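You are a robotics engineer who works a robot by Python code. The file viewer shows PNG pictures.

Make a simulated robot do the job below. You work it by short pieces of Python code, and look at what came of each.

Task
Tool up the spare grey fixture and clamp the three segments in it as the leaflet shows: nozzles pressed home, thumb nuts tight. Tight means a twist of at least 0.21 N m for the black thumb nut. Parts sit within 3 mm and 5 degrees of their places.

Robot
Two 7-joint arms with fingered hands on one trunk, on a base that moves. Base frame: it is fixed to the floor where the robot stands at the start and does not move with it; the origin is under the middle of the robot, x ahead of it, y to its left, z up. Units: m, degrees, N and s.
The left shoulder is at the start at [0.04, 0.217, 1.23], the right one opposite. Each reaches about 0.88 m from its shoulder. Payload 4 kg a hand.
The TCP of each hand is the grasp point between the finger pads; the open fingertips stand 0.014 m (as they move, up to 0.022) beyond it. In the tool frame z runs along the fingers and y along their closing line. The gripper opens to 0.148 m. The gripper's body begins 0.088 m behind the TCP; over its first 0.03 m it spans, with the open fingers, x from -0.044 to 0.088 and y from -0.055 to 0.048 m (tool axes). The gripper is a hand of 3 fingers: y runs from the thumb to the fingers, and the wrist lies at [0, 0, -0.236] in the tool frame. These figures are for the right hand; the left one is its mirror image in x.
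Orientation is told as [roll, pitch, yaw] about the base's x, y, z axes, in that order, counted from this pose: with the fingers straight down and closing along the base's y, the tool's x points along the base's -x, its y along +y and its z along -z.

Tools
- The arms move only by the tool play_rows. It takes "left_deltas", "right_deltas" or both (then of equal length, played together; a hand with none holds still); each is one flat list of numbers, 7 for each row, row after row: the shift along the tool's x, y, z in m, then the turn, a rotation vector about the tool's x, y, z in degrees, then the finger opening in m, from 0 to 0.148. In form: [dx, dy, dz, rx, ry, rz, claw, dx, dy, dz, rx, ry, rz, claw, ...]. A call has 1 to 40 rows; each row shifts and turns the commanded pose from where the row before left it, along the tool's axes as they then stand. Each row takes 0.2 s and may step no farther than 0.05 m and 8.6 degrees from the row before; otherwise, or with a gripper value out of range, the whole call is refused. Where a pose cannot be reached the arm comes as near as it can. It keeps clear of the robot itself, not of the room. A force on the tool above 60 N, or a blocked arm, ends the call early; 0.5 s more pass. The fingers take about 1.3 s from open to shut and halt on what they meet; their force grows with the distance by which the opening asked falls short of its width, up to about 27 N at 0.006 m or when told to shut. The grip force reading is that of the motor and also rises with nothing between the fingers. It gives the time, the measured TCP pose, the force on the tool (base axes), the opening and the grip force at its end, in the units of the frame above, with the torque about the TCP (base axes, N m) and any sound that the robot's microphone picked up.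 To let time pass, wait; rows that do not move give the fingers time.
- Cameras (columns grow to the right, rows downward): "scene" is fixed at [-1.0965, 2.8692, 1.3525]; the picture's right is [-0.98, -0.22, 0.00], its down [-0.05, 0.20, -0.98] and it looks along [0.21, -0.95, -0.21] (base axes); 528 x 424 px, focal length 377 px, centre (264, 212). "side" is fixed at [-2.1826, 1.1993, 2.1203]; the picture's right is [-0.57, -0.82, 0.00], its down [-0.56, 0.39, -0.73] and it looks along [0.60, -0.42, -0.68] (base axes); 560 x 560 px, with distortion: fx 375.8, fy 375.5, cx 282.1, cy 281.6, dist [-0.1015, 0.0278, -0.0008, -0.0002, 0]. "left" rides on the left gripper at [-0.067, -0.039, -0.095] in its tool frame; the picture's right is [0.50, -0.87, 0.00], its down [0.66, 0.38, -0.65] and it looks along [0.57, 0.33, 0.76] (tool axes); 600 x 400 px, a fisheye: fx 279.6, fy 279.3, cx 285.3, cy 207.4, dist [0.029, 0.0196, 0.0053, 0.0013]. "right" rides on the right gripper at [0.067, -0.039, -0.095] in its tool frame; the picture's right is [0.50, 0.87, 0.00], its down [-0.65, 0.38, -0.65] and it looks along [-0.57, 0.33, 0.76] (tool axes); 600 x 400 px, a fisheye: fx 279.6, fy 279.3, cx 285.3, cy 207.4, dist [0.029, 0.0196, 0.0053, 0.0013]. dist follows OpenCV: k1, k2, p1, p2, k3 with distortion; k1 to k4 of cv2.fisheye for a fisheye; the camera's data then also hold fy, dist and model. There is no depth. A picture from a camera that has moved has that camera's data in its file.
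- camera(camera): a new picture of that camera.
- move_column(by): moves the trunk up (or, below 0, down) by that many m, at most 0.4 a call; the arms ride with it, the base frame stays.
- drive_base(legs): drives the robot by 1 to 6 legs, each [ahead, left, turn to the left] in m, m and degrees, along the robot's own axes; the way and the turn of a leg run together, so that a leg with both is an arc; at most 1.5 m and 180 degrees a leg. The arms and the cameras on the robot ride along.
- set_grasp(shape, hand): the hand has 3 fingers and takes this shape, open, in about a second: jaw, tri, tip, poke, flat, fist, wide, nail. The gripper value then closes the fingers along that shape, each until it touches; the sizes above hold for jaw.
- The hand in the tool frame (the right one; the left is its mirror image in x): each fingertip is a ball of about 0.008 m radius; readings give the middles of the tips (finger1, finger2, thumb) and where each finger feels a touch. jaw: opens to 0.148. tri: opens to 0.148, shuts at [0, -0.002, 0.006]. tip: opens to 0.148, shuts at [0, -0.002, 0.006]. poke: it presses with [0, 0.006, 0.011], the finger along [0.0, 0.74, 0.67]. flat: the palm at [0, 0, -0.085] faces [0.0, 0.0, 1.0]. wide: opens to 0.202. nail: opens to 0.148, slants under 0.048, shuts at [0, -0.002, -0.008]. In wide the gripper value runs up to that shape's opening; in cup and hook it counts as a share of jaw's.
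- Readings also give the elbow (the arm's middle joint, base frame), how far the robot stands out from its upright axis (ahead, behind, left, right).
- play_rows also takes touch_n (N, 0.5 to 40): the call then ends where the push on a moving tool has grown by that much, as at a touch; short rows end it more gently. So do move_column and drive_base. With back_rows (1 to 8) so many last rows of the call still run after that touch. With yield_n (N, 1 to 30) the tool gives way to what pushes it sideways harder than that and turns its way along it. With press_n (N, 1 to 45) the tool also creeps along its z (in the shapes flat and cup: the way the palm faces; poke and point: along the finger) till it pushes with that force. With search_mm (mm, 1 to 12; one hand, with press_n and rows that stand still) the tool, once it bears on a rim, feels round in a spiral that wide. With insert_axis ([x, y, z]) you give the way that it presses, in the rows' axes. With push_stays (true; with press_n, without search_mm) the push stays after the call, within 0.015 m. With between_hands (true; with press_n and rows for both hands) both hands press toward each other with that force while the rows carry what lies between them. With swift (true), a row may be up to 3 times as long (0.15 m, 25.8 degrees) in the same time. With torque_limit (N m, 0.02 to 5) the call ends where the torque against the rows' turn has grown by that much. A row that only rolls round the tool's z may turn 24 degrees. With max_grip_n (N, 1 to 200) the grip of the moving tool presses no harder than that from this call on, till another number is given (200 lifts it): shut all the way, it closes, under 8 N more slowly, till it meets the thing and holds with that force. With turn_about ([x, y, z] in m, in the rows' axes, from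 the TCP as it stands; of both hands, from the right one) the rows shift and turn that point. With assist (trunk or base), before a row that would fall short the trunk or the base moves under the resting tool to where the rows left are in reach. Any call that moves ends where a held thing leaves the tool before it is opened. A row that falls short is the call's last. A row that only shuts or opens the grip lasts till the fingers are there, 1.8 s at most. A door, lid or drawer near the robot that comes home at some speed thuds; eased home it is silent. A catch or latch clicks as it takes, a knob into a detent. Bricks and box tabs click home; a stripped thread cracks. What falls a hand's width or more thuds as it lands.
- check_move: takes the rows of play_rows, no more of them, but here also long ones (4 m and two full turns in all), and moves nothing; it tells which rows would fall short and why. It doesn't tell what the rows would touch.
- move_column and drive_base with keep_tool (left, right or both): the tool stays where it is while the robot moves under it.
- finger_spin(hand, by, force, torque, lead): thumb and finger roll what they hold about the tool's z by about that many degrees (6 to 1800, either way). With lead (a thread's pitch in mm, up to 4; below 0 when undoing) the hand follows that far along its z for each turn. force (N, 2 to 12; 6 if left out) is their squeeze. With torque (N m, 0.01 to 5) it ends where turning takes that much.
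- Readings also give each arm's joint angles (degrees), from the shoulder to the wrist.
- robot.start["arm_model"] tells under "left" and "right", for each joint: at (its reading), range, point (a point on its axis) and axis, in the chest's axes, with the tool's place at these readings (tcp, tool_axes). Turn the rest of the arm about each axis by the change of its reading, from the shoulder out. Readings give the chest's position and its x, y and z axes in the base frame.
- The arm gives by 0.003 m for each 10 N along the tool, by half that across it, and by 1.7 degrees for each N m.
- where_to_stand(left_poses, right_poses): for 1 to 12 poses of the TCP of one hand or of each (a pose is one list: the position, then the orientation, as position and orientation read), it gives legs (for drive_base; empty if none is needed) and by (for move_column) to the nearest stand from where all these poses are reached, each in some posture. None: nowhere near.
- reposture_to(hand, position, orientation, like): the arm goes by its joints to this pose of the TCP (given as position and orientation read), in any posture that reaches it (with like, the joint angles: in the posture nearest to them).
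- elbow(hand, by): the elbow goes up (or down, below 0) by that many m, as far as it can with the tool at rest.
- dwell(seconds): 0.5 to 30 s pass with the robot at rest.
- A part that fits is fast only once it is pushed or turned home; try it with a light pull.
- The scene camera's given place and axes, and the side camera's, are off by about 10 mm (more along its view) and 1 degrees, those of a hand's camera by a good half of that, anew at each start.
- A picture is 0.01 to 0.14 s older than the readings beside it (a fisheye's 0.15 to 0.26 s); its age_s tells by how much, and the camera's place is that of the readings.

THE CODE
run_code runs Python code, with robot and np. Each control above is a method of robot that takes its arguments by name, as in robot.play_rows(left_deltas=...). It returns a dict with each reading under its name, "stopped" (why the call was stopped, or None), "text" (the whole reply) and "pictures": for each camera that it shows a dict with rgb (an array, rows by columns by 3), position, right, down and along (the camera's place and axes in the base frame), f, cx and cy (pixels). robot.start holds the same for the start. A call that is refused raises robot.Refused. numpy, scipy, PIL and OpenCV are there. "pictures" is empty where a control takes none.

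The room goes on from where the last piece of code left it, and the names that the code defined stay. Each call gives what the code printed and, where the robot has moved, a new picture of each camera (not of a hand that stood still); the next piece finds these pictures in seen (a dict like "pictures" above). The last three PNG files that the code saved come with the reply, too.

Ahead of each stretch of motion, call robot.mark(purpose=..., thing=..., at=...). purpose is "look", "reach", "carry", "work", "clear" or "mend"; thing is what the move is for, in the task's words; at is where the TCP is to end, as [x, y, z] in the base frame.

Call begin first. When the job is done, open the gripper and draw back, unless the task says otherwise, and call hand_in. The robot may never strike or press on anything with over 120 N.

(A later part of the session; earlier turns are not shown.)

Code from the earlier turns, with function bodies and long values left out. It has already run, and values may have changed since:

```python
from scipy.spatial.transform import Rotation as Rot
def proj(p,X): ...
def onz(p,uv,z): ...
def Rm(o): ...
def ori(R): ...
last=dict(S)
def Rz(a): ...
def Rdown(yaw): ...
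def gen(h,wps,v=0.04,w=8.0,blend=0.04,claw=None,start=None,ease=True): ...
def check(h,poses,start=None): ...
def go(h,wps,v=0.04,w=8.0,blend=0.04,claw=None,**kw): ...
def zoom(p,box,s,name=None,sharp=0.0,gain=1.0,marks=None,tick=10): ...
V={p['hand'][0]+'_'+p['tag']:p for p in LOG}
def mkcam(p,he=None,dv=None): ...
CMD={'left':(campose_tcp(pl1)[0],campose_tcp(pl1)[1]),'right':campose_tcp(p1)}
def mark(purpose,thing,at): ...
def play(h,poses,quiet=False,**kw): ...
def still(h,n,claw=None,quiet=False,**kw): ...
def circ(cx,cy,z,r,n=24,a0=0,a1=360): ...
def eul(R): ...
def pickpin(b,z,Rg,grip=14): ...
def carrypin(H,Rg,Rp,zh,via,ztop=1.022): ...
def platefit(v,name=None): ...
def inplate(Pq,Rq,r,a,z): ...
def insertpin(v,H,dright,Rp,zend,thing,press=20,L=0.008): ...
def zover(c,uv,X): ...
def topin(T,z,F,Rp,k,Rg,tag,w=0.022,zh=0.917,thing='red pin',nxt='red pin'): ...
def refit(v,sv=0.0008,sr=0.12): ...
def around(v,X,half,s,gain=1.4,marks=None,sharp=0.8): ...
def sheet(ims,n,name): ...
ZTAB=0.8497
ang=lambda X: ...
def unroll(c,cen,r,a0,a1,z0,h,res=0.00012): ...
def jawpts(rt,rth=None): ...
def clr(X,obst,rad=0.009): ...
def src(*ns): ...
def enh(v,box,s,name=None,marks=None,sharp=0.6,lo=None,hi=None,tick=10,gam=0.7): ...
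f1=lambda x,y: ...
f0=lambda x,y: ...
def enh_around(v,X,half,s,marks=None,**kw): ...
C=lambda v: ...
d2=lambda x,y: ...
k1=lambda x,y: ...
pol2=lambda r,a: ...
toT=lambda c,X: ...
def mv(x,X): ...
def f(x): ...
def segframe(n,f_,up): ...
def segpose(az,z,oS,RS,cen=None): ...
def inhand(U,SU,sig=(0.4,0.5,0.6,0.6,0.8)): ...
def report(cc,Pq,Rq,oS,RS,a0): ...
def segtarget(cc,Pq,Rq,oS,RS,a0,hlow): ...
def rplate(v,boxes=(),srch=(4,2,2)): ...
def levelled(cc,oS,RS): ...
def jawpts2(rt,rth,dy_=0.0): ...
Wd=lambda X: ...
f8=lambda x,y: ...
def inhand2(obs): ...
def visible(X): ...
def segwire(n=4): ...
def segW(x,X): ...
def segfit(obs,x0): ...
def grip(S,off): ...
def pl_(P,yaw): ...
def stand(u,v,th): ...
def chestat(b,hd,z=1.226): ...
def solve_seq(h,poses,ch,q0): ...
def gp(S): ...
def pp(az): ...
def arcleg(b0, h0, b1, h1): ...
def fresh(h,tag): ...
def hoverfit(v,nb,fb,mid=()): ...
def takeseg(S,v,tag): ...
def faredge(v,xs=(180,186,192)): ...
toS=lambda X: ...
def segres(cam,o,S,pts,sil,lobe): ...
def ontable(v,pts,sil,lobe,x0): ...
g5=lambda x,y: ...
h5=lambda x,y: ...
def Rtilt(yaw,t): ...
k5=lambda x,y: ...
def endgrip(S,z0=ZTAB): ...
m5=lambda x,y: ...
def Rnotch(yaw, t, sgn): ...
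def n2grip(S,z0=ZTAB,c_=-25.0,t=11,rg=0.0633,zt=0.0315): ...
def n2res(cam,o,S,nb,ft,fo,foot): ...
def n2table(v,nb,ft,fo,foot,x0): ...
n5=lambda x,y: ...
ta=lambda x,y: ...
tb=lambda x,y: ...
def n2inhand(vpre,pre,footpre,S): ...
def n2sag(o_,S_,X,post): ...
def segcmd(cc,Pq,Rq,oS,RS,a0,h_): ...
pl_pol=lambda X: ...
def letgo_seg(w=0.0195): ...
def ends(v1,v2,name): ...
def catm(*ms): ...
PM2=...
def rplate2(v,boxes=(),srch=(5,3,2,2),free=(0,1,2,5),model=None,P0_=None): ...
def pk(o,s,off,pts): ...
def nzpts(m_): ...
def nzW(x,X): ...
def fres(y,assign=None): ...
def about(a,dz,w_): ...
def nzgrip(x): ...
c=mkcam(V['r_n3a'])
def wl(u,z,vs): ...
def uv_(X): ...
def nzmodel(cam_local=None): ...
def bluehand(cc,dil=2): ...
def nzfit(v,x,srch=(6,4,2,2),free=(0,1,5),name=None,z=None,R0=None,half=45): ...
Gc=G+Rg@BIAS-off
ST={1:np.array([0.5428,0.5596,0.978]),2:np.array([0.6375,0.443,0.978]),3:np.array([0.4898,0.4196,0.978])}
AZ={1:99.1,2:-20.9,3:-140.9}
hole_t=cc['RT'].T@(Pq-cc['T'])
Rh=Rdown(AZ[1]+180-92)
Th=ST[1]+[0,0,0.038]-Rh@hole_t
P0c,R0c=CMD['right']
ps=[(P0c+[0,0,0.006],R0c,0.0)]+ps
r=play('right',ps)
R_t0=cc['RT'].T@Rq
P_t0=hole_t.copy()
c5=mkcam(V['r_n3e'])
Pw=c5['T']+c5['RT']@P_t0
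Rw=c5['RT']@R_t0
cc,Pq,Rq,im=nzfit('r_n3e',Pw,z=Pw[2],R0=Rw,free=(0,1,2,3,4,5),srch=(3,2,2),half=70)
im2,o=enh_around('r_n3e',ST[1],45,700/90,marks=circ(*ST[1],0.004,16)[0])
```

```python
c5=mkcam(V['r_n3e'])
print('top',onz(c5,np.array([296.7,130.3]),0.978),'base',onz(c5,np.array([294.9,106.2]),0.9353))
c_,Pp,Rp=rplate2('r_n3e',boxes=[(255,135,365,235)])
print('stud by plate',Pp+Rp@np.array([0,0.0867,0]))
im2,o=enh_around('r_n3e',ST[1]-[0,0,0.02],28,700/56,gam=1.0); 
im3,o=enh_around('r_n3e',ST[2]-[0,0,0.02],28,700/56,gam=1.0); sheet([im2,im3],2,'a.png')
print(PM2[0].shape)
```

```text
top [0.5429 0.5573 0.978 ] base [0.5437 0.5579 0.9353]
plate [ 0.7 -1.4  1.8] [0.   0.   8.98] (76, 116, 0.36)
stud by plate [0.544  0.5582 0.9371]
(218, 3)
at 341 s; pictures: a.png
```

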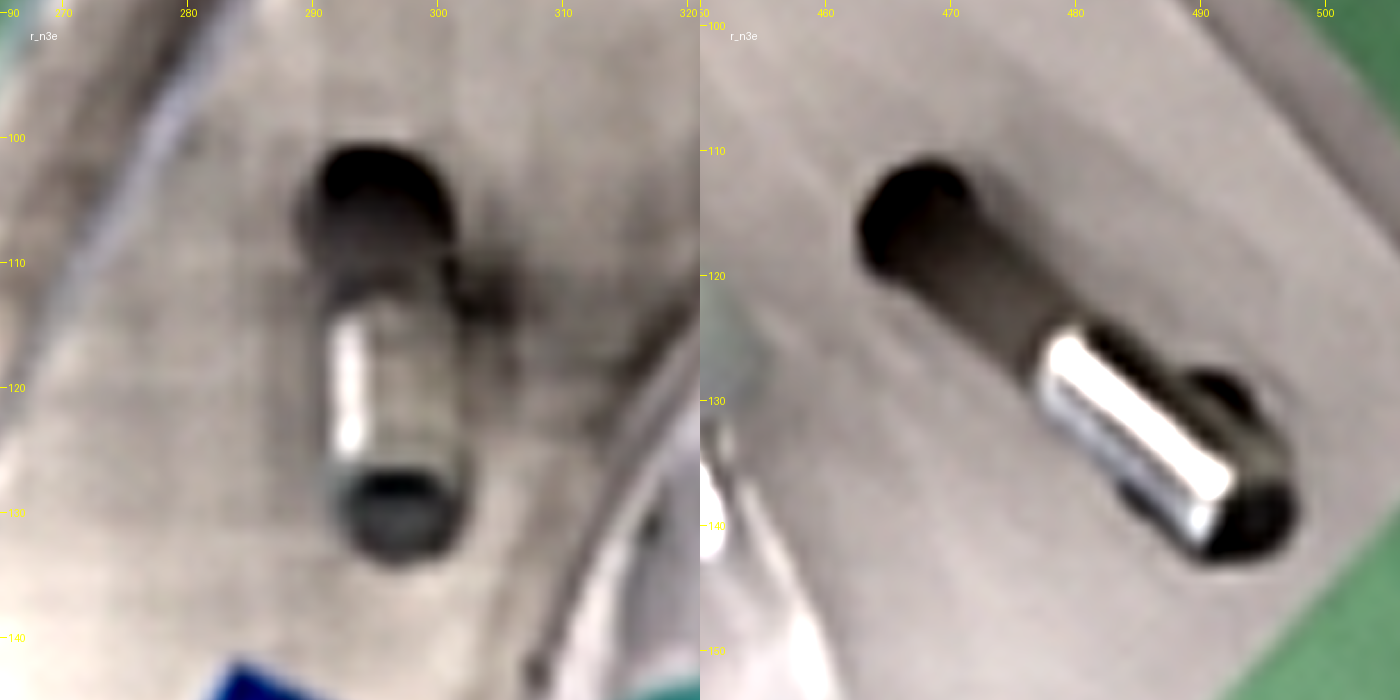

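```python
def aim(h,cc,Pq,Rq,Pdes,Rdes,fr=1.0):
    dR=Rdes@Rq.T
    if fr!=1: dR=Rot.from_rotvec(Rot.from_matrix(dR).as_rotvec()*fr).as_matrix()
    Tn=np.array(Pdes)+dR@(cc['T']-Pq)
    return CMD[h][0]+Tn-cc['T'], dR@CMD[h][1]
hole_t=cc['RT'].T@(Pq-cc['T']); Rb_t=cc['RT'].T@Rq
S=np.array([0.5437,0.5579,0.9798])
T1,R1=aim('right',cc,Pq,Rq,S+[0,0,0.004],Rz(-81.0),0.9)
print(T1,ori(R1))
r=go('right',[(T1+[0,0,0.012],R1),(T1,R1)],v=0.012,blend=0.01,claw=0.0) if False else play('right',gen('right',[(T1+[0,0,0.012],R1),(T1,R1)],v=0.012,blend=0.01,claw=0.0,start=CMD['right']))
fresh('right','n3f')
c6,Pp,Rp=rplate2('r_n3f',boxes=[(255,135,365,235)],P0_=Pp)
print('stud by plate',Pp+Rp@np.array([0,0.0867,0]),'hole',c6['T']+c6['RT']@hole_t,eul(c6['RT']@Rb_t))
zoom(V['r_n3f'],(150,0,600,300),2.6,'a.png',0.5,1.3,marks=proj(c6,PM2[0]@Rp.T+Pp));
```

```text
[0.5456 0.5685 1.0056] [   2.3139   -0.1388 -171.7272]
t=342.6 right pos=[0.5436, 0.5648, 1.009] ori=[2.1, -0.1, -171.5] F=[-0.1, 0.2, -0.6] T=[0.01, 0.0, -0.02] w=0.0208 g=14.3 | stopped: None | J [102.6, 38.7, -102.3, 108.4, -112.6, 101.7, 1.4] 
   right_touch: [[0.0117, 0.008, 0.0053], [-0.01, 0.0083, 0.0051], [-0.0001, -0.0073, 0.0034]] 
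   right joints allow a turn about the tool's z of: [200.0, -170.0]
 look n3f cam-cmd mm [-2.5  -2.3   1.73] deg [0.27 0.01 0.17] | read-cmd [-2.07 -3.72  3.35] [ 0.22 -0.01  0.23]
plate [ 2.8 -0.   0.5] [0.   0.   9.04] (65, 97, 0.26)
stud by plate [0.546  0.5596 0.9358] hole [0.5461 0.5594 0.9821] [ -0.16   0.42 -81.35]
at 343 s; pictures: scene, right, side, a.png
```

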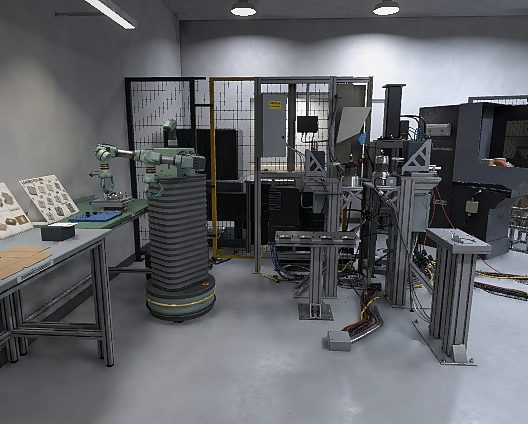

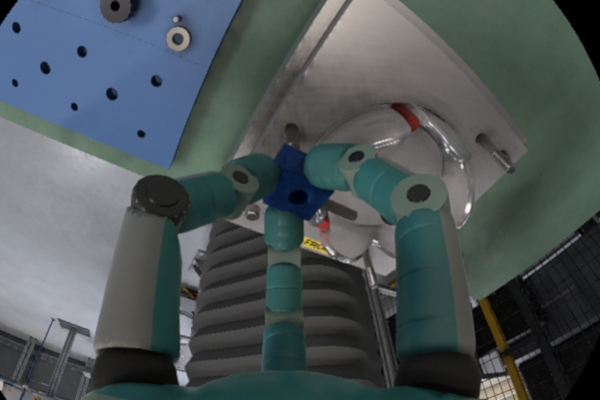

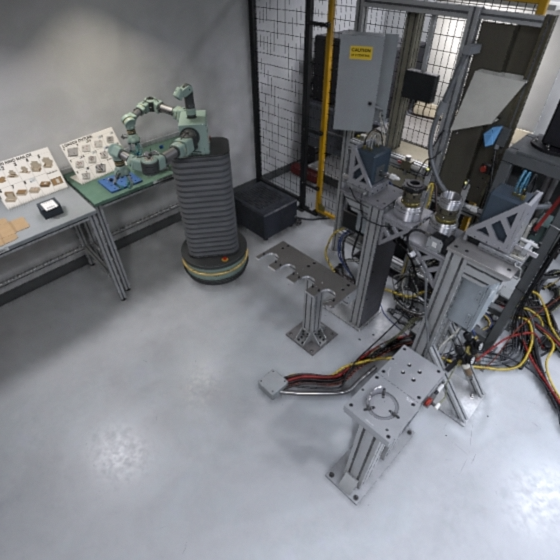

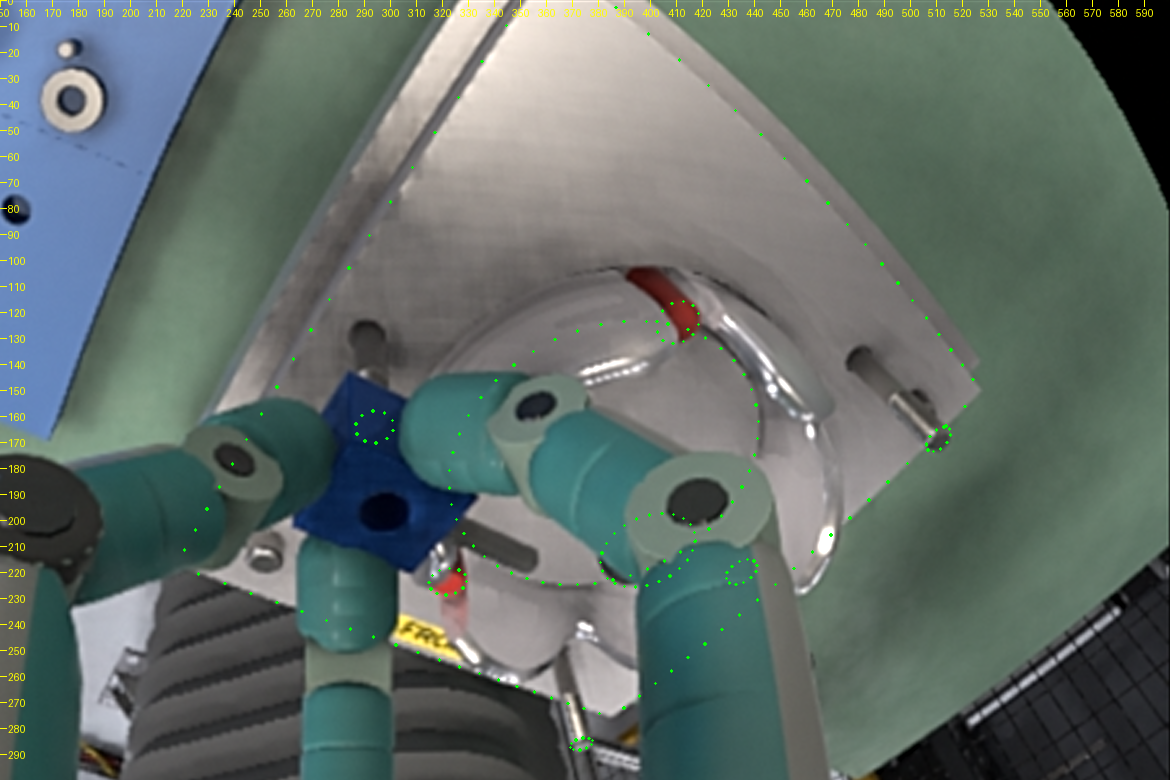

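```python
T1,R1=CMD['right']; z_hover=T1[2]; zr_hover=last['right_position'][2]
T2=T1+[-0.0001,0.0002,-0.047]
mark('carry','blue nozzle',T2)
r=play('right',[(T1+(T2-T1)*k/10,R1,0.0) for k in range(1,11)],touch_n=4)
print('sunk',zr_hover-r['right_position'][2])
CMD['right']=(np.r_[T2[:2],z_hover-(zr_hover-r['right_position'][2])],R1)
fresh('right','n3g')
c7,Pp,Rp=rplate2('r_n3g',boxes=[(255,135,365,235)],P0_=Pp)
print('stud by plate',Pp+Rp@np.array([0,0.0867,0]),'hole',c7['T']+c7['RT']@hole_t,eul(c7['RT']@Rb_t))
enh('r_n3g',(230,120,410,260),7,'a.png');
```

```text
t=345.5 right pos=[0.542, 0.5651, 0.9616] ori=[2.1, -0.1, -171.5] F=[-0.6, -1.1, 1.7] T=[0.02, -0.03, 0.0] w=0.0209 g=13.9 | stopped: None | J [97.2, 38.6, -103.6, 108.4, -116.1, 97.4, 4.2] 
   right_touch: [[0.0118, 0.008, 0.005], [-0.0098, 0.0065, 0.0036], [-0.0004, -0.007, 0.0034]] 
   right joints allow a turn about the tool's z of: [200.0, -180.0]
sunk 0.0472999999999999
 look n3g cam-cmd mm [-2.31 -3.51  1.28] deg [ 0.31 -0.01  0.25] | read-cmd [-3.57 -3.62  3.35] [ 0.33 -0.09  0.33]
plate [ 1.4 -1.6  0.9] [0.   0.   9.13] (79, 108, 0.25)
stud by plate [0.5445 0.558  0.9362] hole [0.5444 0.5578 0.9357] [ -0.1    0.49 -81.26]
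at 346 s; pictures: scene, right, side, a.png
```

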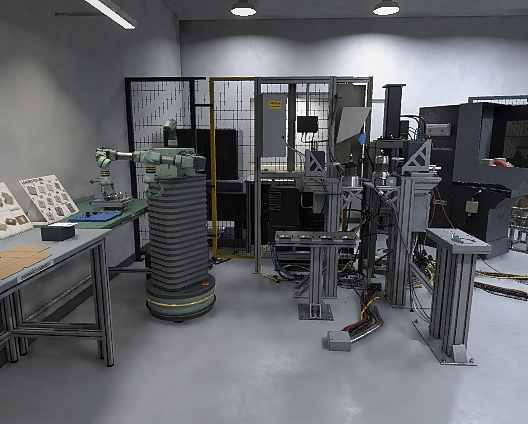

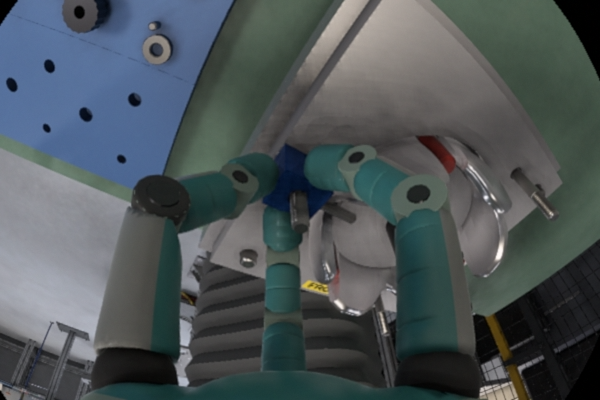

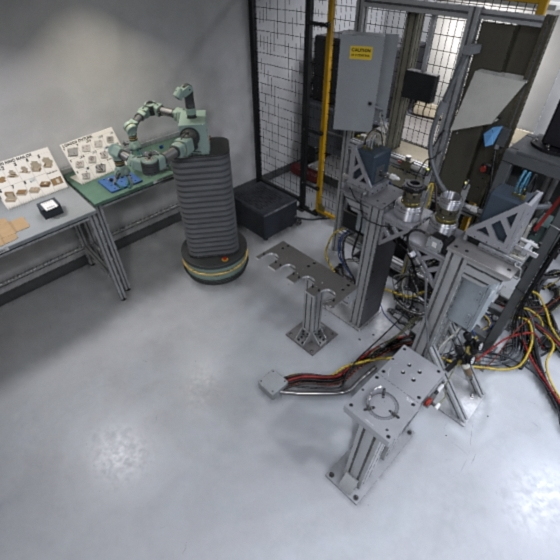

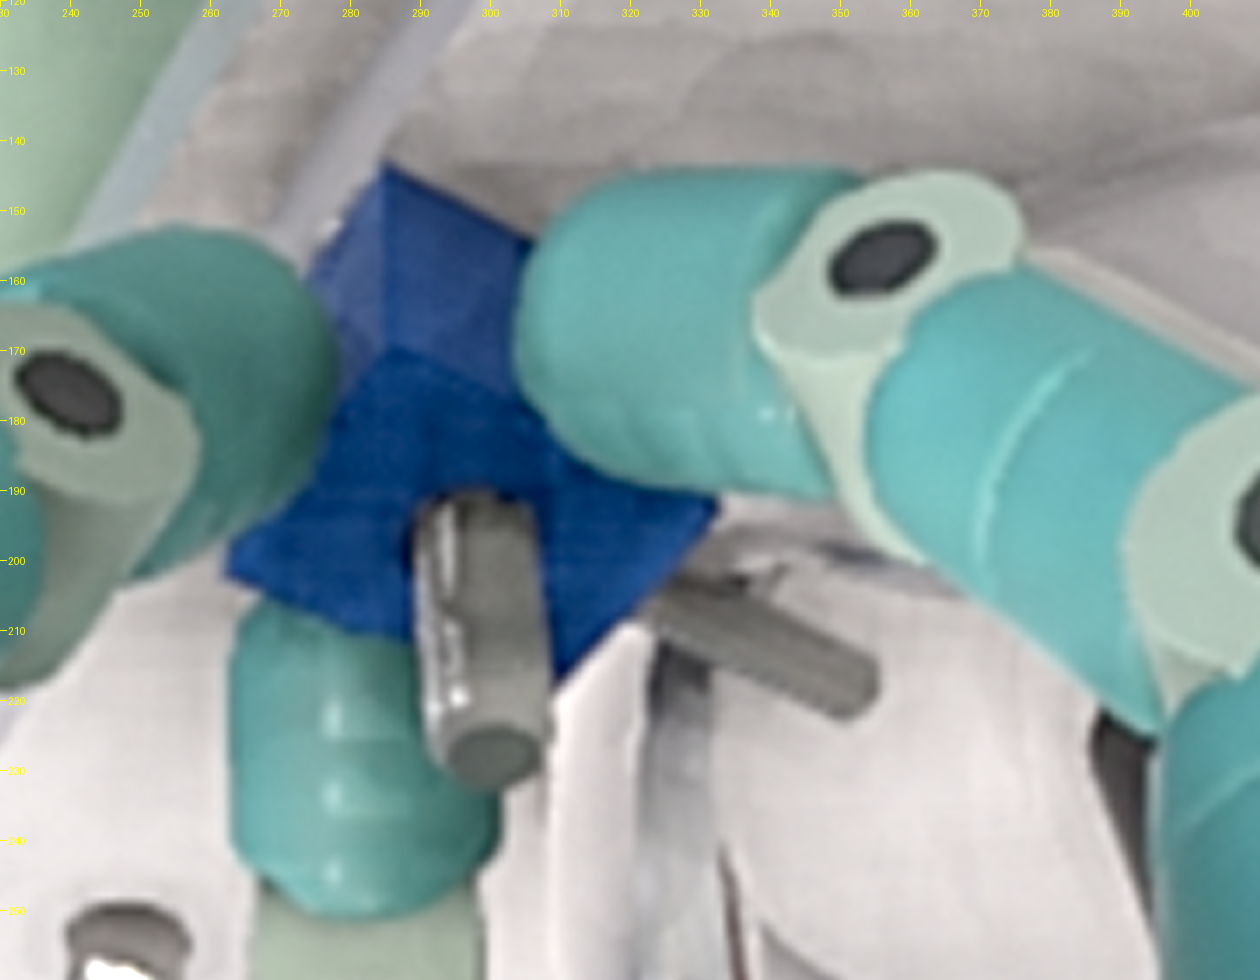

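```python
mark('work','blue nozzle',CMD['right'][0]-[0,0,0.002])
z0=last['right_position'][2]; cmd_before=CMD['right']
r=still('right',8,claw=0.0,max_grip_n=27,press_n=22)
print(r['text'])
print('sunk',z0-r['right_position'][2])
fresh('right','n3h')
enh('r_n3h',(230,120,410,260),7,'a.png');
```

```text
t=348.0 right pos=[0.542, 0.5685, 0.9555] ori=[1.5, 0.2, -171.4] F=[-0.9, 3.1, 18.9] T=[-0.07, 0.0, -0.04] w=0.0227 g=26.8 | stopped: None | J [96.4, 38.4, -103.7, 108.0, -117.0, 96.5, 4.4] 
   right_mean force: [-0.42, 0.88, 14.86] 
   right_touch: [[0.012, 0.0048, 0.0024], [-0.01, 0.0041, 0.0035], [-0.0004, -0.0037, 0.001]] 
   right joints allow a turn about the tool's z of: [200.0, -180.0]
time_s: 348.0
left_position: [0.0697, 0.7914, 1.0099]
left_orientation: [0.1, 0.1, 175.7]
left_wrist_force: [-0.2, 0.6, -0.6]
left_mean force: [0.05, 0.0, -0.08]
left_ft_torque: [0.02, 0.03, 0.0]
left_gripper_width: 0.029
left_gripper_force: 0.3
left_shape: nail
left_fingertips: [[-0.0209, 0.0109, -0.0073], [0.0204, 0.0122, -0.008], [-0.0001, -0.0228, -0.008]]
left_joint angles: [89.1, 61.0, -82.7, 107.8, -128.4, 118.4, 29.2]
left_elbow: [-0.1856, 0.682, 1.2197]
right_position: [0.542, 0.5685, 0.9555]
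right_orientation: [1.5, 0.2, -171.4]
right_wrist_force: [-0.9, 3.1, 18.9]
right_mean force: [-0.42, 0.88, 14.86]
right_ft_torque: [-0.07, 0.0, -0.04]
right_gripper_width: 0.0227
right_gripper_force: 26.8
right_shape: jaw
right_fingertips: [[0.0165, 0.0051, 0.0036], [-0.0144, 0.0047, 0.0033], [-0.0006, -0.0082, 0.0008]]
right_touch: [[0.012, 0.0048, 0.0024], [-0.01, 0.0041, 0.0035], [-0.0004, -0.0037, 0.001]]
right_joint angles: [96.4, 38.4, -103.7, 108.0, -117.0, 96.5, 4.4]
right_elbow: [0.7004, 0.3499, 1.2452]
right joints allow a turn about the tool's z of: [200.0, -180.0]
trunk travel left (down, up): [-0.39, 0.116]
robot x, y, heading: [0.1721, 0.2301, 63.5]
stands out: [0.572, 0.276, 0.594, 0.488]
chest position: [0.1706, 0.2343, 1.2179]
chest axes: [[0.4465, 0.8948, -0.003], [-0.8948, 0.4465, -0.0019], [-0.0004, 0.0036, 1.0]]
sunk 0.006099999999999994
 look n3h cam-cmd mm [-3.57  1.15 -0.62] deg [ 0.83 -0.27  0.26] | read-cmd [-3.48 -0.01 -0.21] [ 0.88 -0.41  0.33]
at 348 s; pictures: scene, right, side, a.png
```

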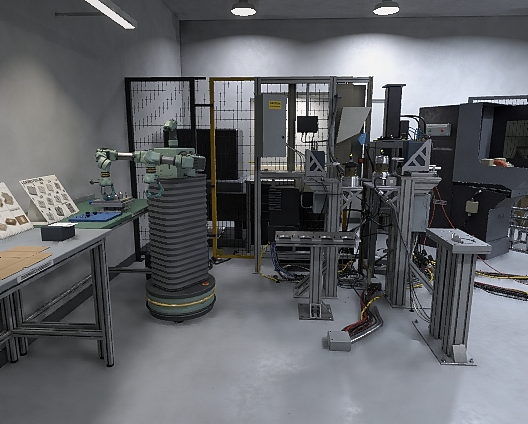

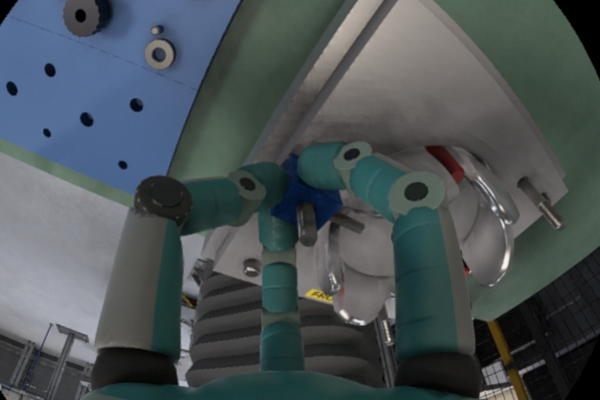

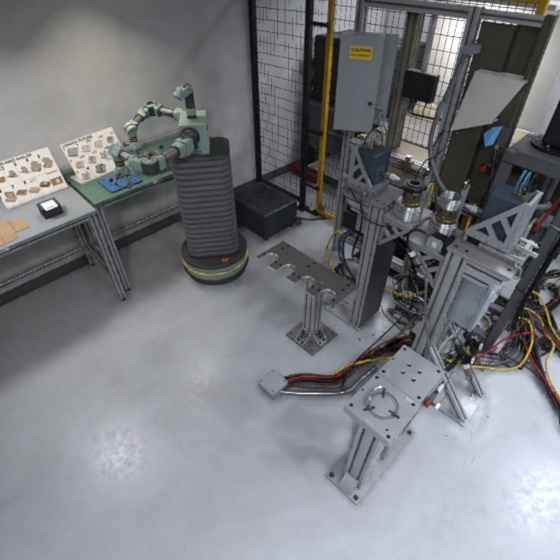

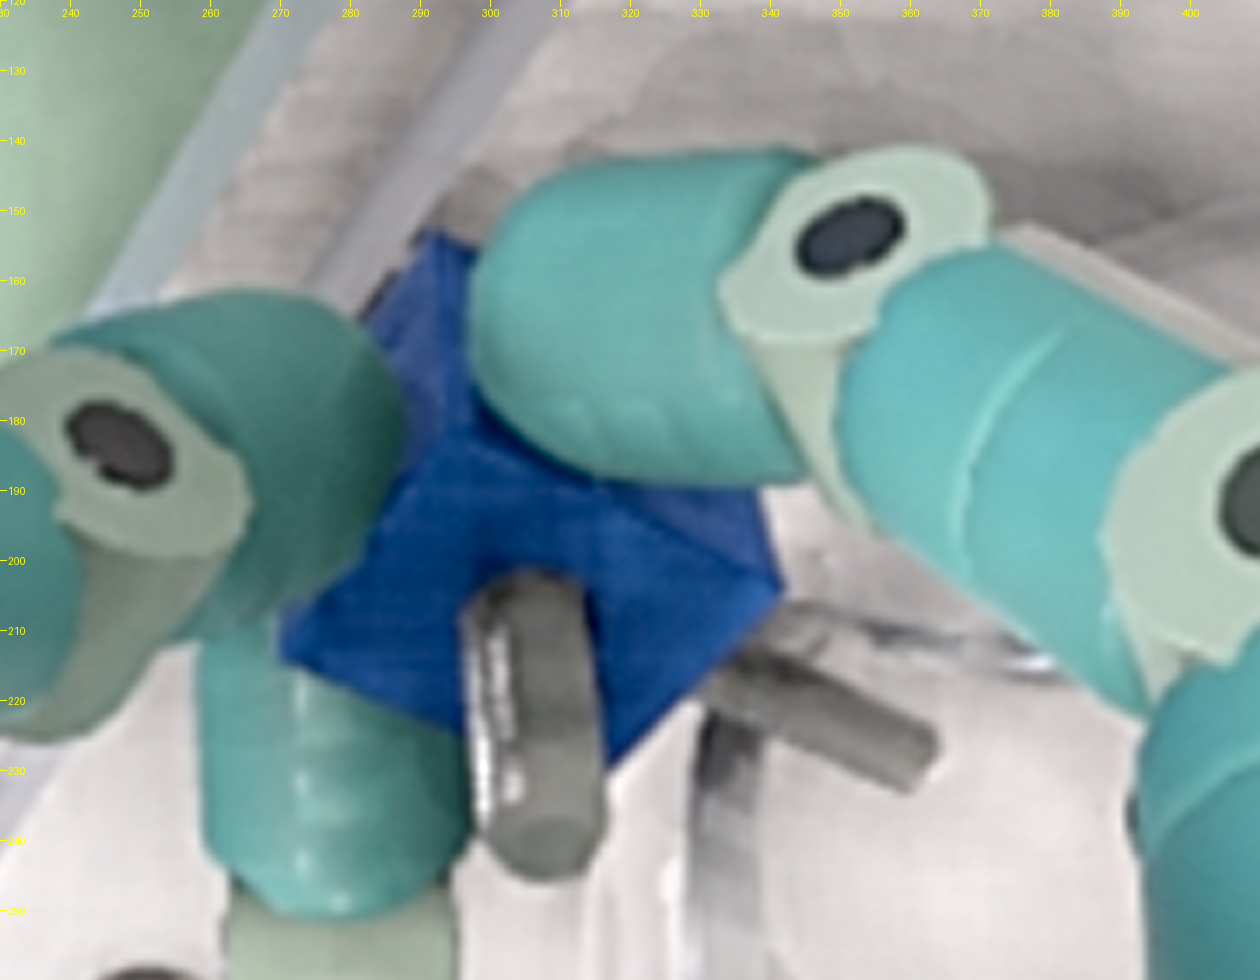

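```python
print(last['right_wrist_force'],last['right_mean force'],last['right_position'],last['right_fingertips'])
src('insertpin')
for v,Pin in (('r_n3g',None),('r_n3h',None)):
    c7,Pp,Rp=rplate2(v,boxes=[(255,135,365,255)],P0_=Pp)
    Sb=Pp+Rp@np.array([0,0.0867,0])
    cc,Pq,Rq,im=nzfit(v,np.r_[Sb[:2],-81],z=Sb[2],free=(0,1,2,5),srch=(4,3,2,2),half=60,name=v+'.png')
    print(v,'T',c7['T'],'block-stud base mm',np.round((Pq-Sb)*1000,1))
```

```text
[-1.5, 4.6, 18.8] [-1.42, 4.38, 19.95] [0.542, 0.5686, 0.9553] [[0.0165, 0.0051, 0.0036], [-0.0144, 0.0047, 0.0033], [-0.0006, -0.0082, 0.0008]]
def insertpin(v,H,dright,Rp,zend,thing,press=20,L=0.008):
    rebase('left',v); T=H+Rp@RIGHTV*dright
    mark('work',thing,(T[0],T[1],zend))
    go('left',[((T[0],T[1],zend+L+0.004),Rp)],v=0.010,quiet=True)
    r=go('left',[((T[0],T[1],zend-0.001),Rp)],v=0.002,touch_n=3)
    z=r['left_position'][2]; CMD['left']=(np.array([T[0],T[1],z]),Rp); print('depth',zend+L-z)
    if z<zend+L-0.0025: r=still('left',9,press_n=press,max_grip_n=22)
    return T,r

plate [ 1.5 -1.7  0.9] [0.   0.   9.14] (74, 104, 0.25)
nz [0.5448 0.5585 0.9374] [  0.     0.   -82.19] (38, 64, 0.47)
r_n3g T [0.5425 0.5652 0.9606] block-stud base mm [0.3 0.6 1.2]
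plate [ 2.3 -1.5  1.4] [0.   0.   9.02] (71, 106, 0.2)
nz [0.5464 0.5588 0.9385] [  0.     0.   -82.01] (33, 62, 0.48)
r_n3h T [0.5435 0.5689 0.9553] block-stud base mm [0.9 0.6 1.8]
at 348 s; pictures: r_n3g.png, r_n3h.png
```

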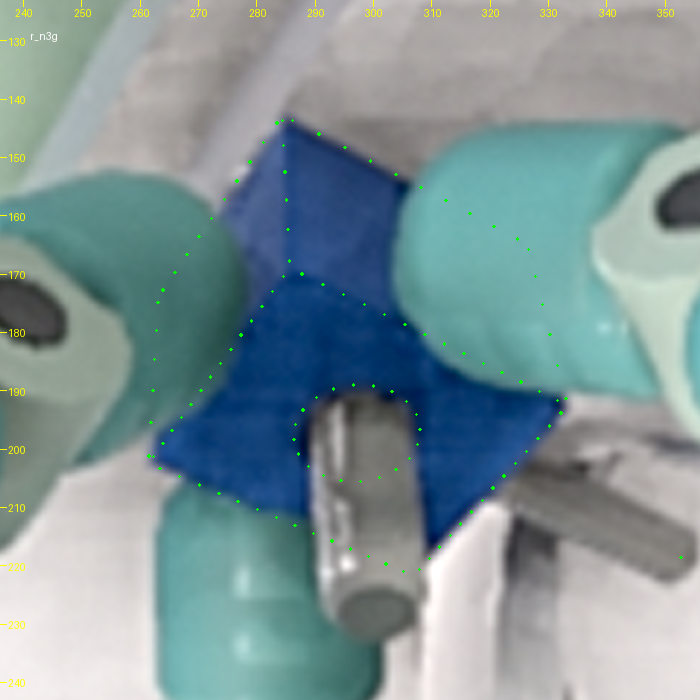

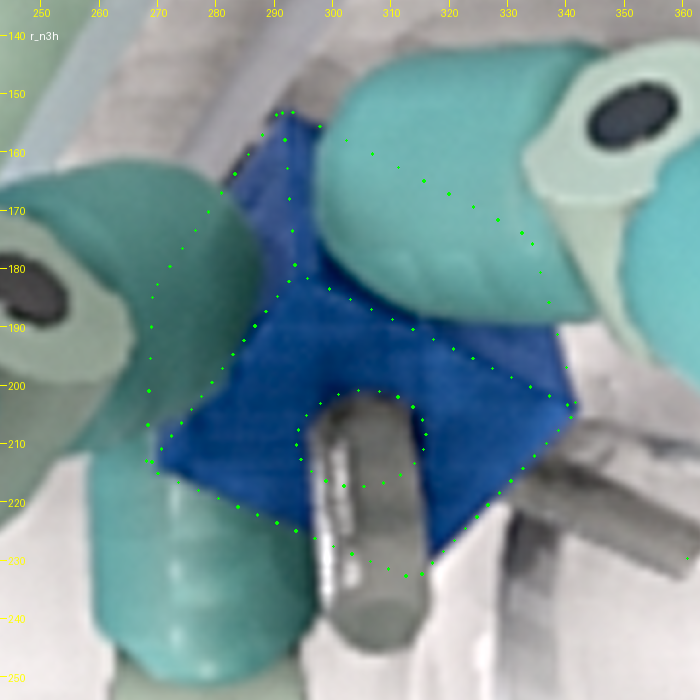

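```python
print(last['text'][-700:]); print([k for k in last if not k.startswith(('left','right'))]); print({k:last[k] for k in last if 'sound' in k or 'heard' in k})
print([k for k in V if 'leaf' in k or 'lf' in k]); import glob; print(glob.glob('*.png'))
```

```text
t_mean force: [-1.42, 4.38, 19.95]
right_ft_torque: [-0.06, -0.03, 0.0]
right_gripper_width: 0.0227
right_gripper_force: 26.9
right_shape: jaw
right_fingertips: [[0.0165, 0.0051, 0.0036], [-0.0144, 0.0047, 0.0033], [-0.0006, -0.0082, 0.0008]]
right_touch: [[0.0126, 0.0051, 0.0035], [-0.01, 0.0042, 0.0029], [0.0001, -0.003, 0.0005]]
right_joint angles: [96.4, 38.4, -103.7, 108.0, -117.1, 96.5, 4.4]
right_elbow: [0.7004, 0.3499, 1.2452]
trunk travel left (down, up): [-0.39, 0.116]
robot x, y, heading: [0.1721, 0.2301, 63.5]
stands out: [0.572, 0.276, 0.594, 0.488]
chest position: [0.1705, 0.2345, 1.2179]
chest axes: [[0.4465, 0.8948, -0.0031], [-0.8948, 0.4465, -0.002], [-0.0004, 0.0037, 1.0]]
['stopped', 'text', 'time_s', 'trunk travel left (down, up)', 'robot x, y, heading', 'stands out', 'chest position', 'chest axes', 'pictures', 'arm_model', 'stopped in row 4 (left hand)', 'stopped in row 8 (left hand)', 'stopped in row 1 (left hand)', 'heard', 'stopped in row 7 (left hand)', 'stopped in row 14 (right hand)', 'stopped in row 6 (left hand)']
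{'heard': 'snap'}
['l_leaf1']
['r_n3g.png', 'a.png', 'c.png', 'r_n3h.png', 'b.png']
at 348 s; pictures: none, as the robot has not moved
```

```python
def keep(r,tag=''):
    global last
    if 'heard' in r: print('   HEARD',r['heard'],'at',r['time_s'])
    last={**last,**{k:v for k,v in r.items() if k!='pictures'}}
    return r
T,R=CMD['right']
r=play('right',[(T-[0,0,0.002],R,0.0),(T-[0,0,0.004],R,0.0),(T-[0,0,0.004],R,0.0),(T-[0,0,0.004],R,0.0)])
print(r['right_fingertips'])
fresh('right','n3i')
print(last['right_mean force'])
enh('r_n3i',(230,120,410,260),7,'a.png');
```

```text
t=349.5 right pos=[0.5413, 0.5702, 0.9538] ori=[1.5, 0.3, -171.5] F=[-2.2, 4.5, 23.4] T=[-0.07, 0.0, -0.01] w=0.0235 g=27.2 | stopped: None | J [96.2, 38.3, -103.7, 107.8, -117.2, 96.3, 4.5] 
   right_mean force: [-1.43, 4.59, 23.98] 
   right_touch: [[0.0124, 0.0042, 0.0031], [-0.0099, 0.004, 0.0022], [0.0003, -0.002, -0.0003]] 
   right joints allow a turn about the tool's z of: [200.0, -180.0]
[[0.0154, 0.0033, 0.0024], [-0.0144, 0.0047, 0.0033], [-0.0003, -0.0056, -0.0003]]
 look n3i cam-cmd mm [-2.56  1.16  0.58] deg [ 0.96 -0.35  0.35] | read-cmd [-4.18  1.59  1.99] [ 0.87 -0.32  0.23]
[-1.55, 5.02, 22.94]
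at 350 s; pictures: scene, side, a.png
```

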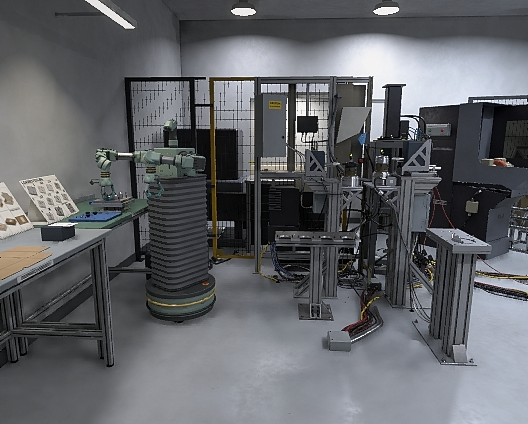

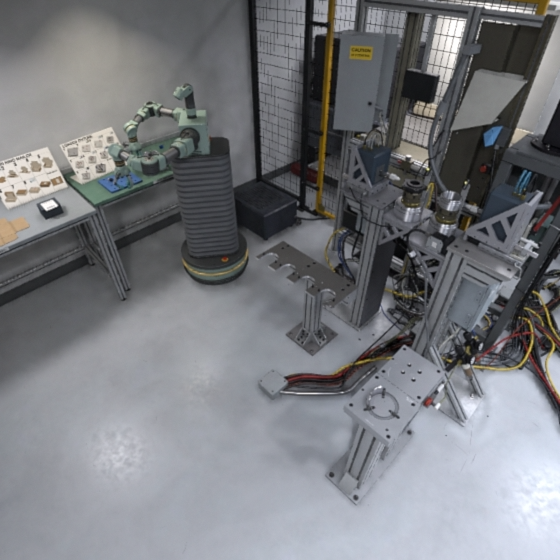

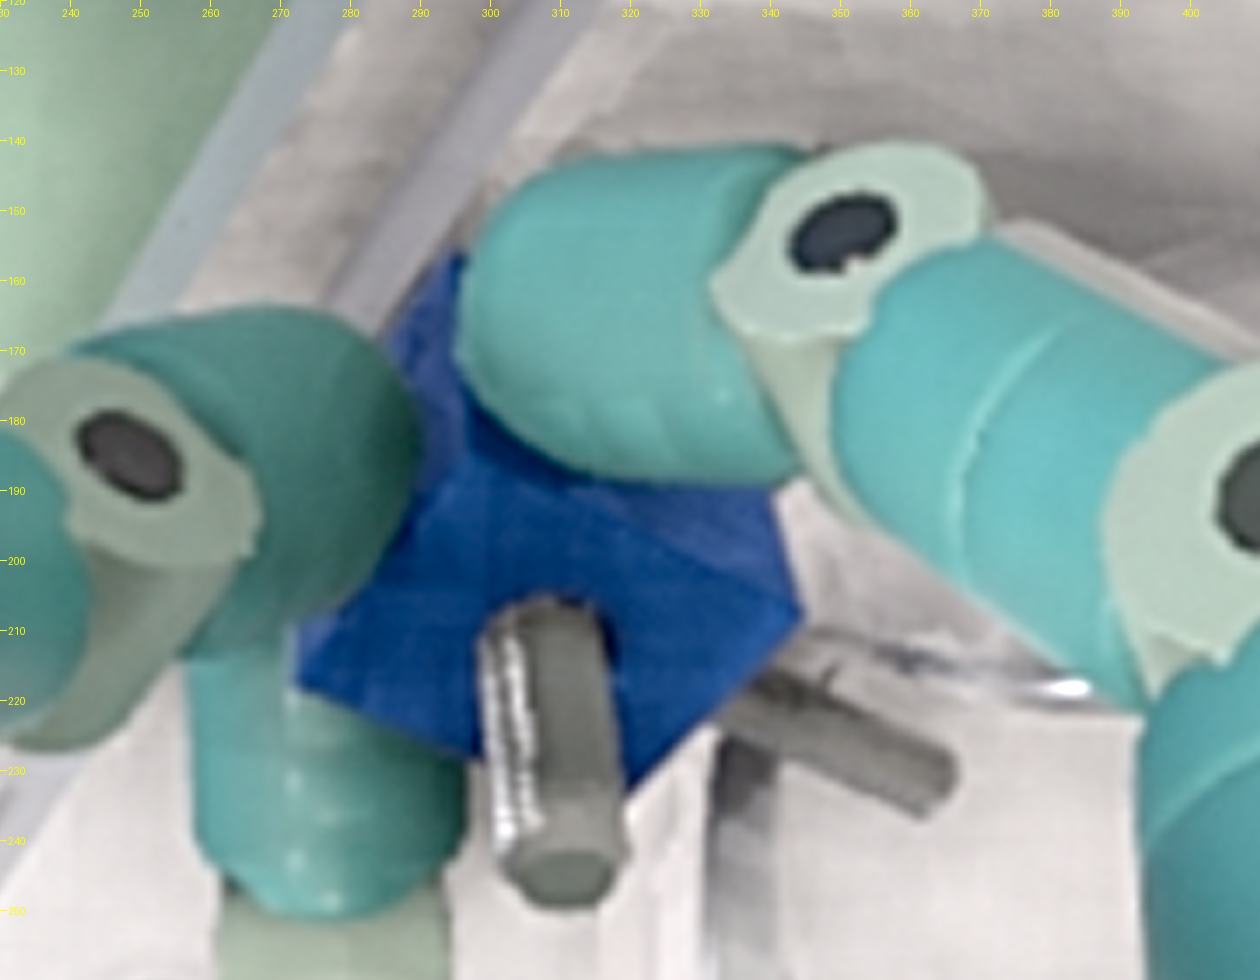

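```python
print(list(V.keys()))
zoom(V['l_leaf1'],(0,0,600,400),2,'a.png',0.5,1.0);
```

```text
['l_start', 'r_start', 'r_stand1', 'l_tray1', 'l_leaf1', 'l_b1a', 'r_park', 'l_b1b', 'l_b1c', 'l_b1d', 'l_b1e', 'l_b1f', 'l_h1a', 'l_h1b', 'l_h1c', 'l_h1d', 'l_h1e', 'l_h1f', 'l_h1g', 'l_b2a', 'l_h2a', 'l_h2b', 'l_h2c', 'l_b3a', 'l_h3a', 'l_h3b', 'l_d1a', 'l_d1b', 'l_d1c', 'l_d1d', 'l_d2a', 'l_d2b', 'l_d2c', 'r_k1', 'l_wait1', 'r_k2', 'r_k3', 'r_k4', 'r_k5', 'l_wait2', 'r_k6', 'l_wait3', 'r_k7', 'l_wait4', 'r_k8', 'l_wait5', 'l_r1a', 'r_s1a', 'l_r1b', 'l_r1c', 'l_r2a', 'l_r2b', 'l_r2c', 'l_r2d', 'l_r3a', 'l_r3b', 'l_r3c', 'l_w6', 'r_s1b', 'r_s1c', 'r_s1d', 'r_s1e', 'r_s1f', 'r_s1g', 'r_s1h', 'r_s1i', 'l_s1i', 'r_s1j', 'l_s1j', 'r_s1k', 'l_s1k', 'l_s1l', 'r_s2a', 'r_s2b', 'r_s2c', 'r_s2d', 'r_s2e', 'r_s2f0', 'r_s2f1', 'r_s2g', 'r_s2h', 'r_s2i', 'r_s2j', 'r_s2k', 'r_s2l', 'r_s2m', 'r_s2n', 'r_s2o', 'r_s2p', 'r_s2q', 'r_s2r', 'r_s2s', 'r_s2t', 'r_s2u', 'r_s2v', 'r_s2w', 'r_s3a', 'r_s3b', 'r_s3c', 'r_s3d', 'r_s3e', 'r_s3f', 'r_n3a', 'scene_n', 'side_n', 'r_n3b', 'r_n3c', 'r_n3d', 'r_n3e', 'r_n3f', 'r_n3g', 'r_n3h', 'r_n3i']
at 350 s; pictures: a.png
```

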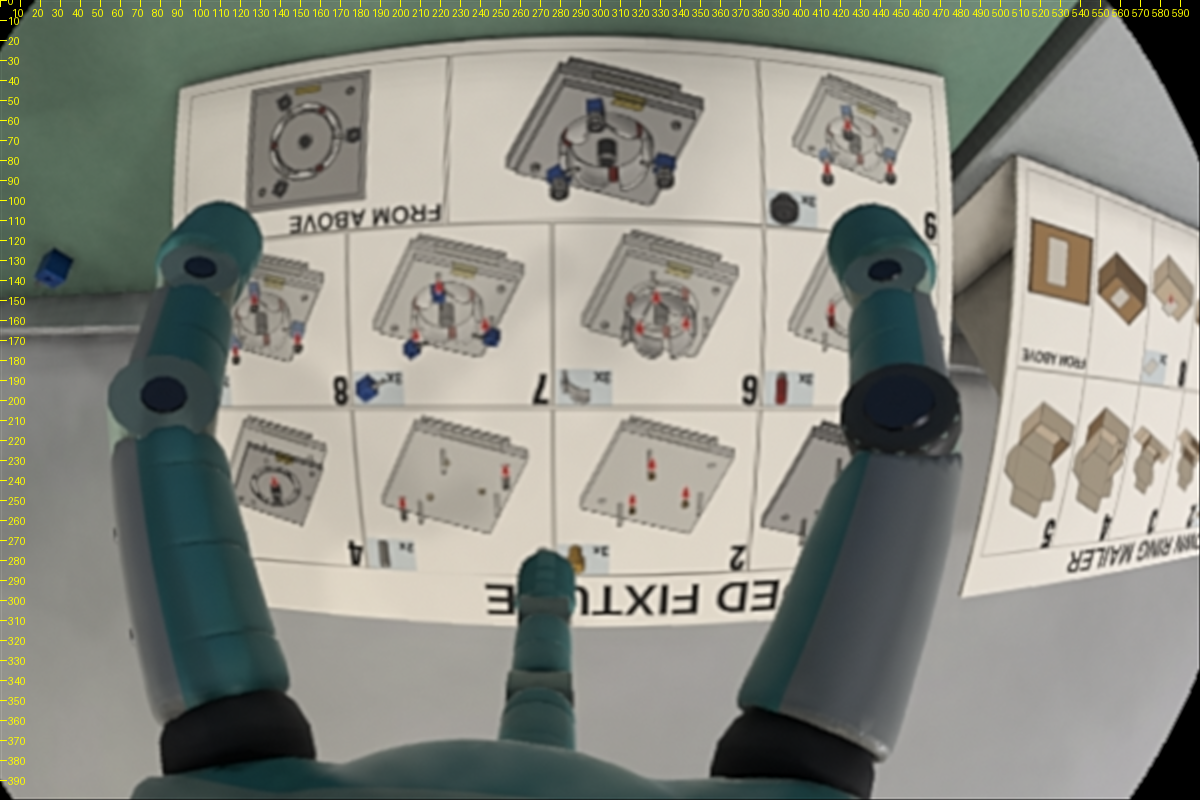

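```python
a=zoom(V['l_leaf1'],(170,110,280,205),8,None,0.8,1.15,tick=0).rotate(180)
b=zoom(V['l_leaf1'],(245,20,360,110),8,None,0.8,1.15,tick=0).rotate(180)
c_=zoom(V['l_leaf1'],(110,25,200,115),8,None,0.8,1.15,tick=0).rotate(180)
d_=zoom(V['l_leaf1'],(378,30,468,120),8,None,0.8,1.15,tick=0).rotate(180)
sheet([a,b],2,'a.png'); sheet([c_,d_],2,'b.png')
```

```text
at 350 s; pictures: a.png, b.png
```

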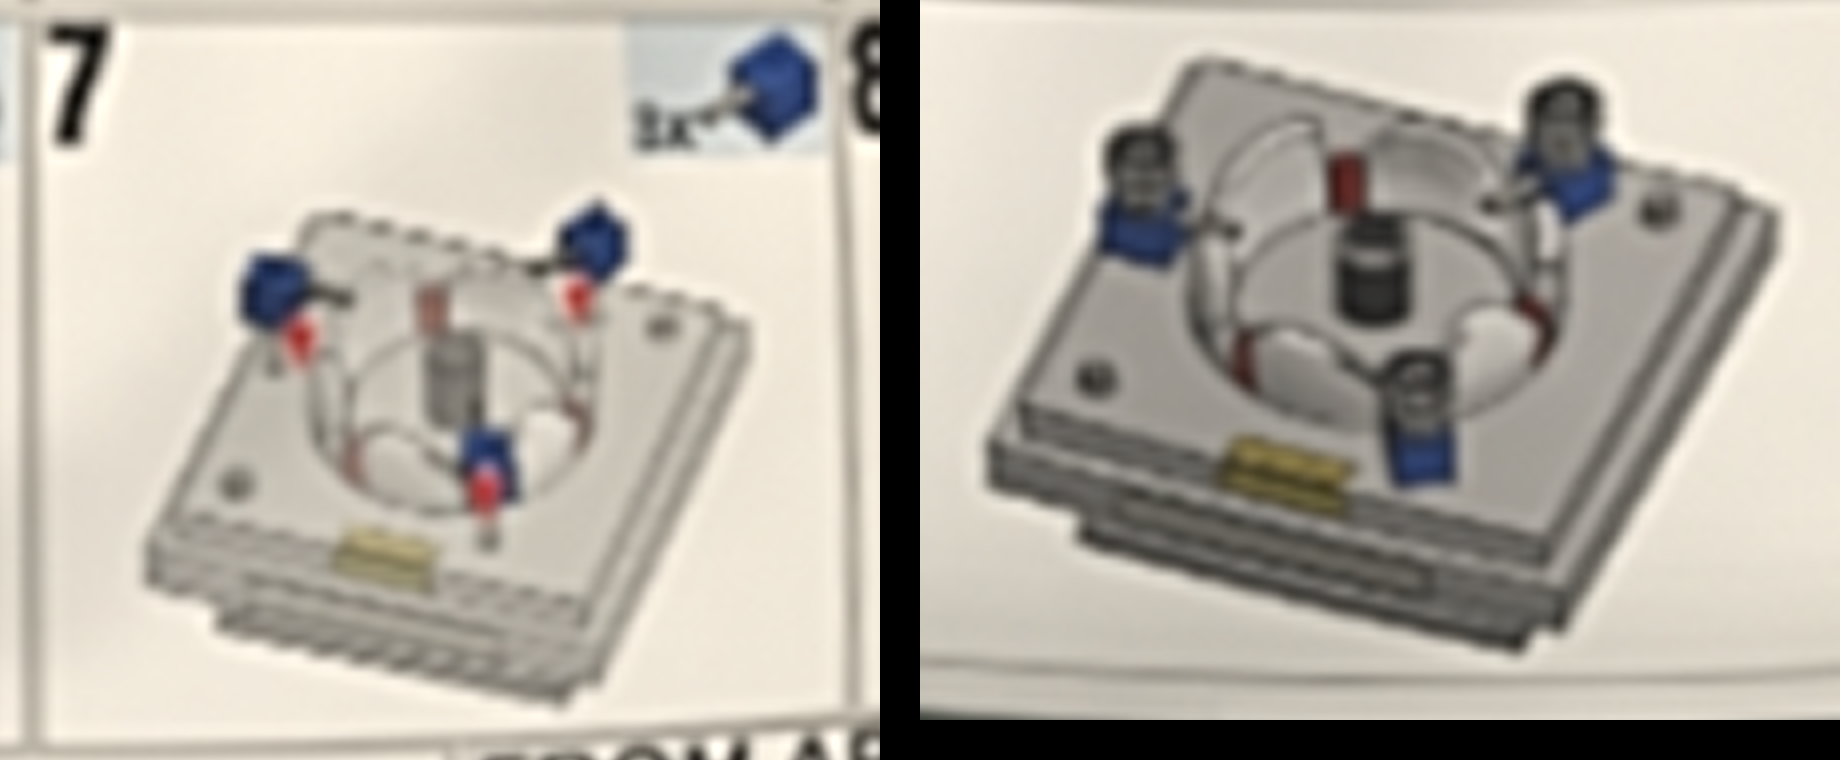

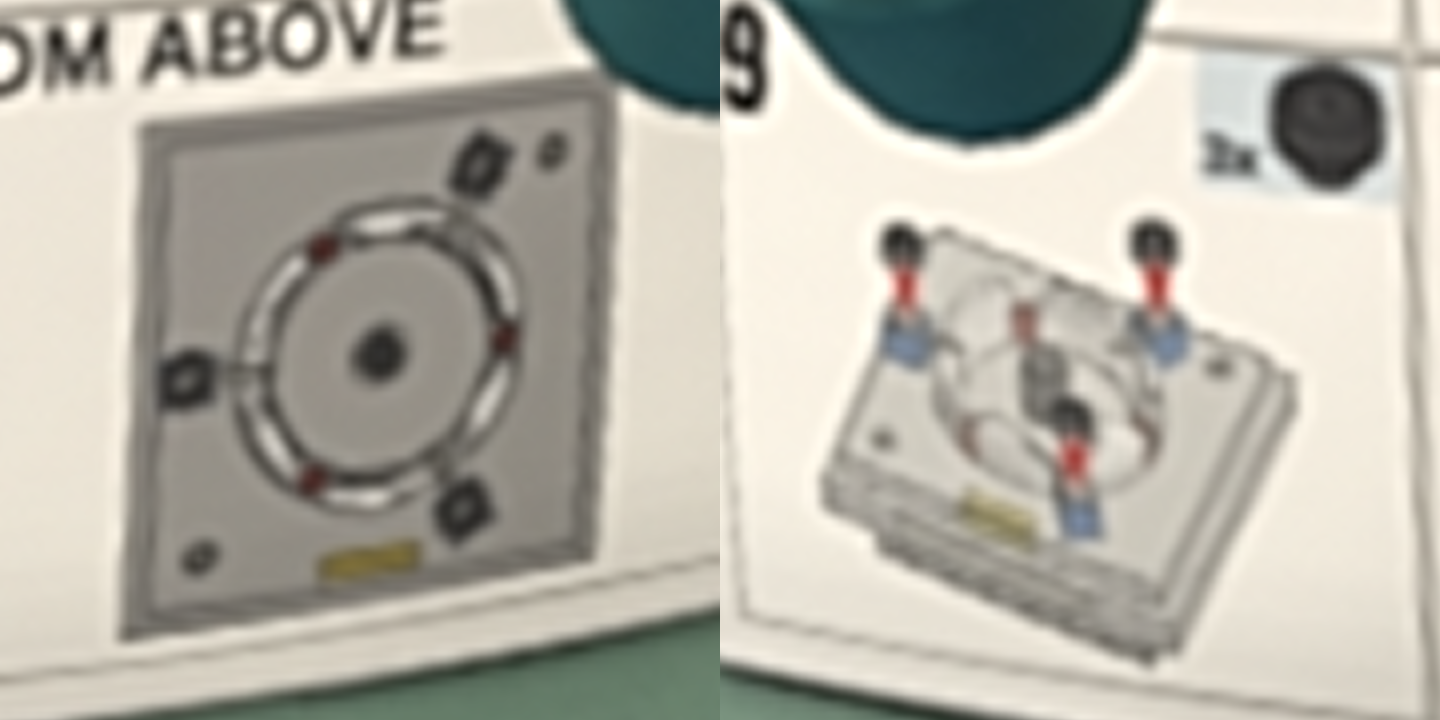

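```python
T,R=CMD['right']
mark('work','blue nozzle',(0.5425,0.567,0.959))
r=play('right',[(T+[0,0.001,0.006],R,0.0),(T+[0,0.002,0.012],R,0.0),(T+[0,0.0025,0.0145],R,0.0),(T+[0,0.0025,0.0145],R,0.0),(T+[0,0.0025,0.0145],R,0.0)])
print(r['right_fingertips'])
fresh('right','n3j')
print(last['right_mean force'])
enh('r_n3j',(230,120,410,260),7,'a.png');
```

```text
t=351.1 right pos=[0.541, 0.5693, 0.9561] ori=[2.0, 0.3, -171.4] F=[-3.2, 5.7, -2.1] T=[-0.03, -0.02, -0.01] w=0.0222 g=26.8 | stopped: None | J [96.6, 38.2, -103.8, 108.0, -116.7, 96.9, 4.3] 
   right_mean force: [-2.66, 4.59, -1.42] 
   right_touch: [[0.0121, 0.0034, 0.0021], [-0.0098, 0.0028, 0.0029], [0.0001, -0.0016, 0.001]] 
   right joints allow a turn about the tool's z of: [200.0, -180.0]
[[0.0154, 0.0033, 0.0024], [-0.0152, 0.003, 0.0034], [-0.0008, -0.0071, -0.0005]]
 look n3j cam-cmd mm [ -3.07  -1.27 -12.65] deg [ 0.39 -0.28  0.36] | read-cmd [-4.48 -1.81 -9.81] [ 0.36 -0.29  0.33]
[-2.1, 4.87, -2.4]
at 352 s; pictures: scene, side, a.png
```

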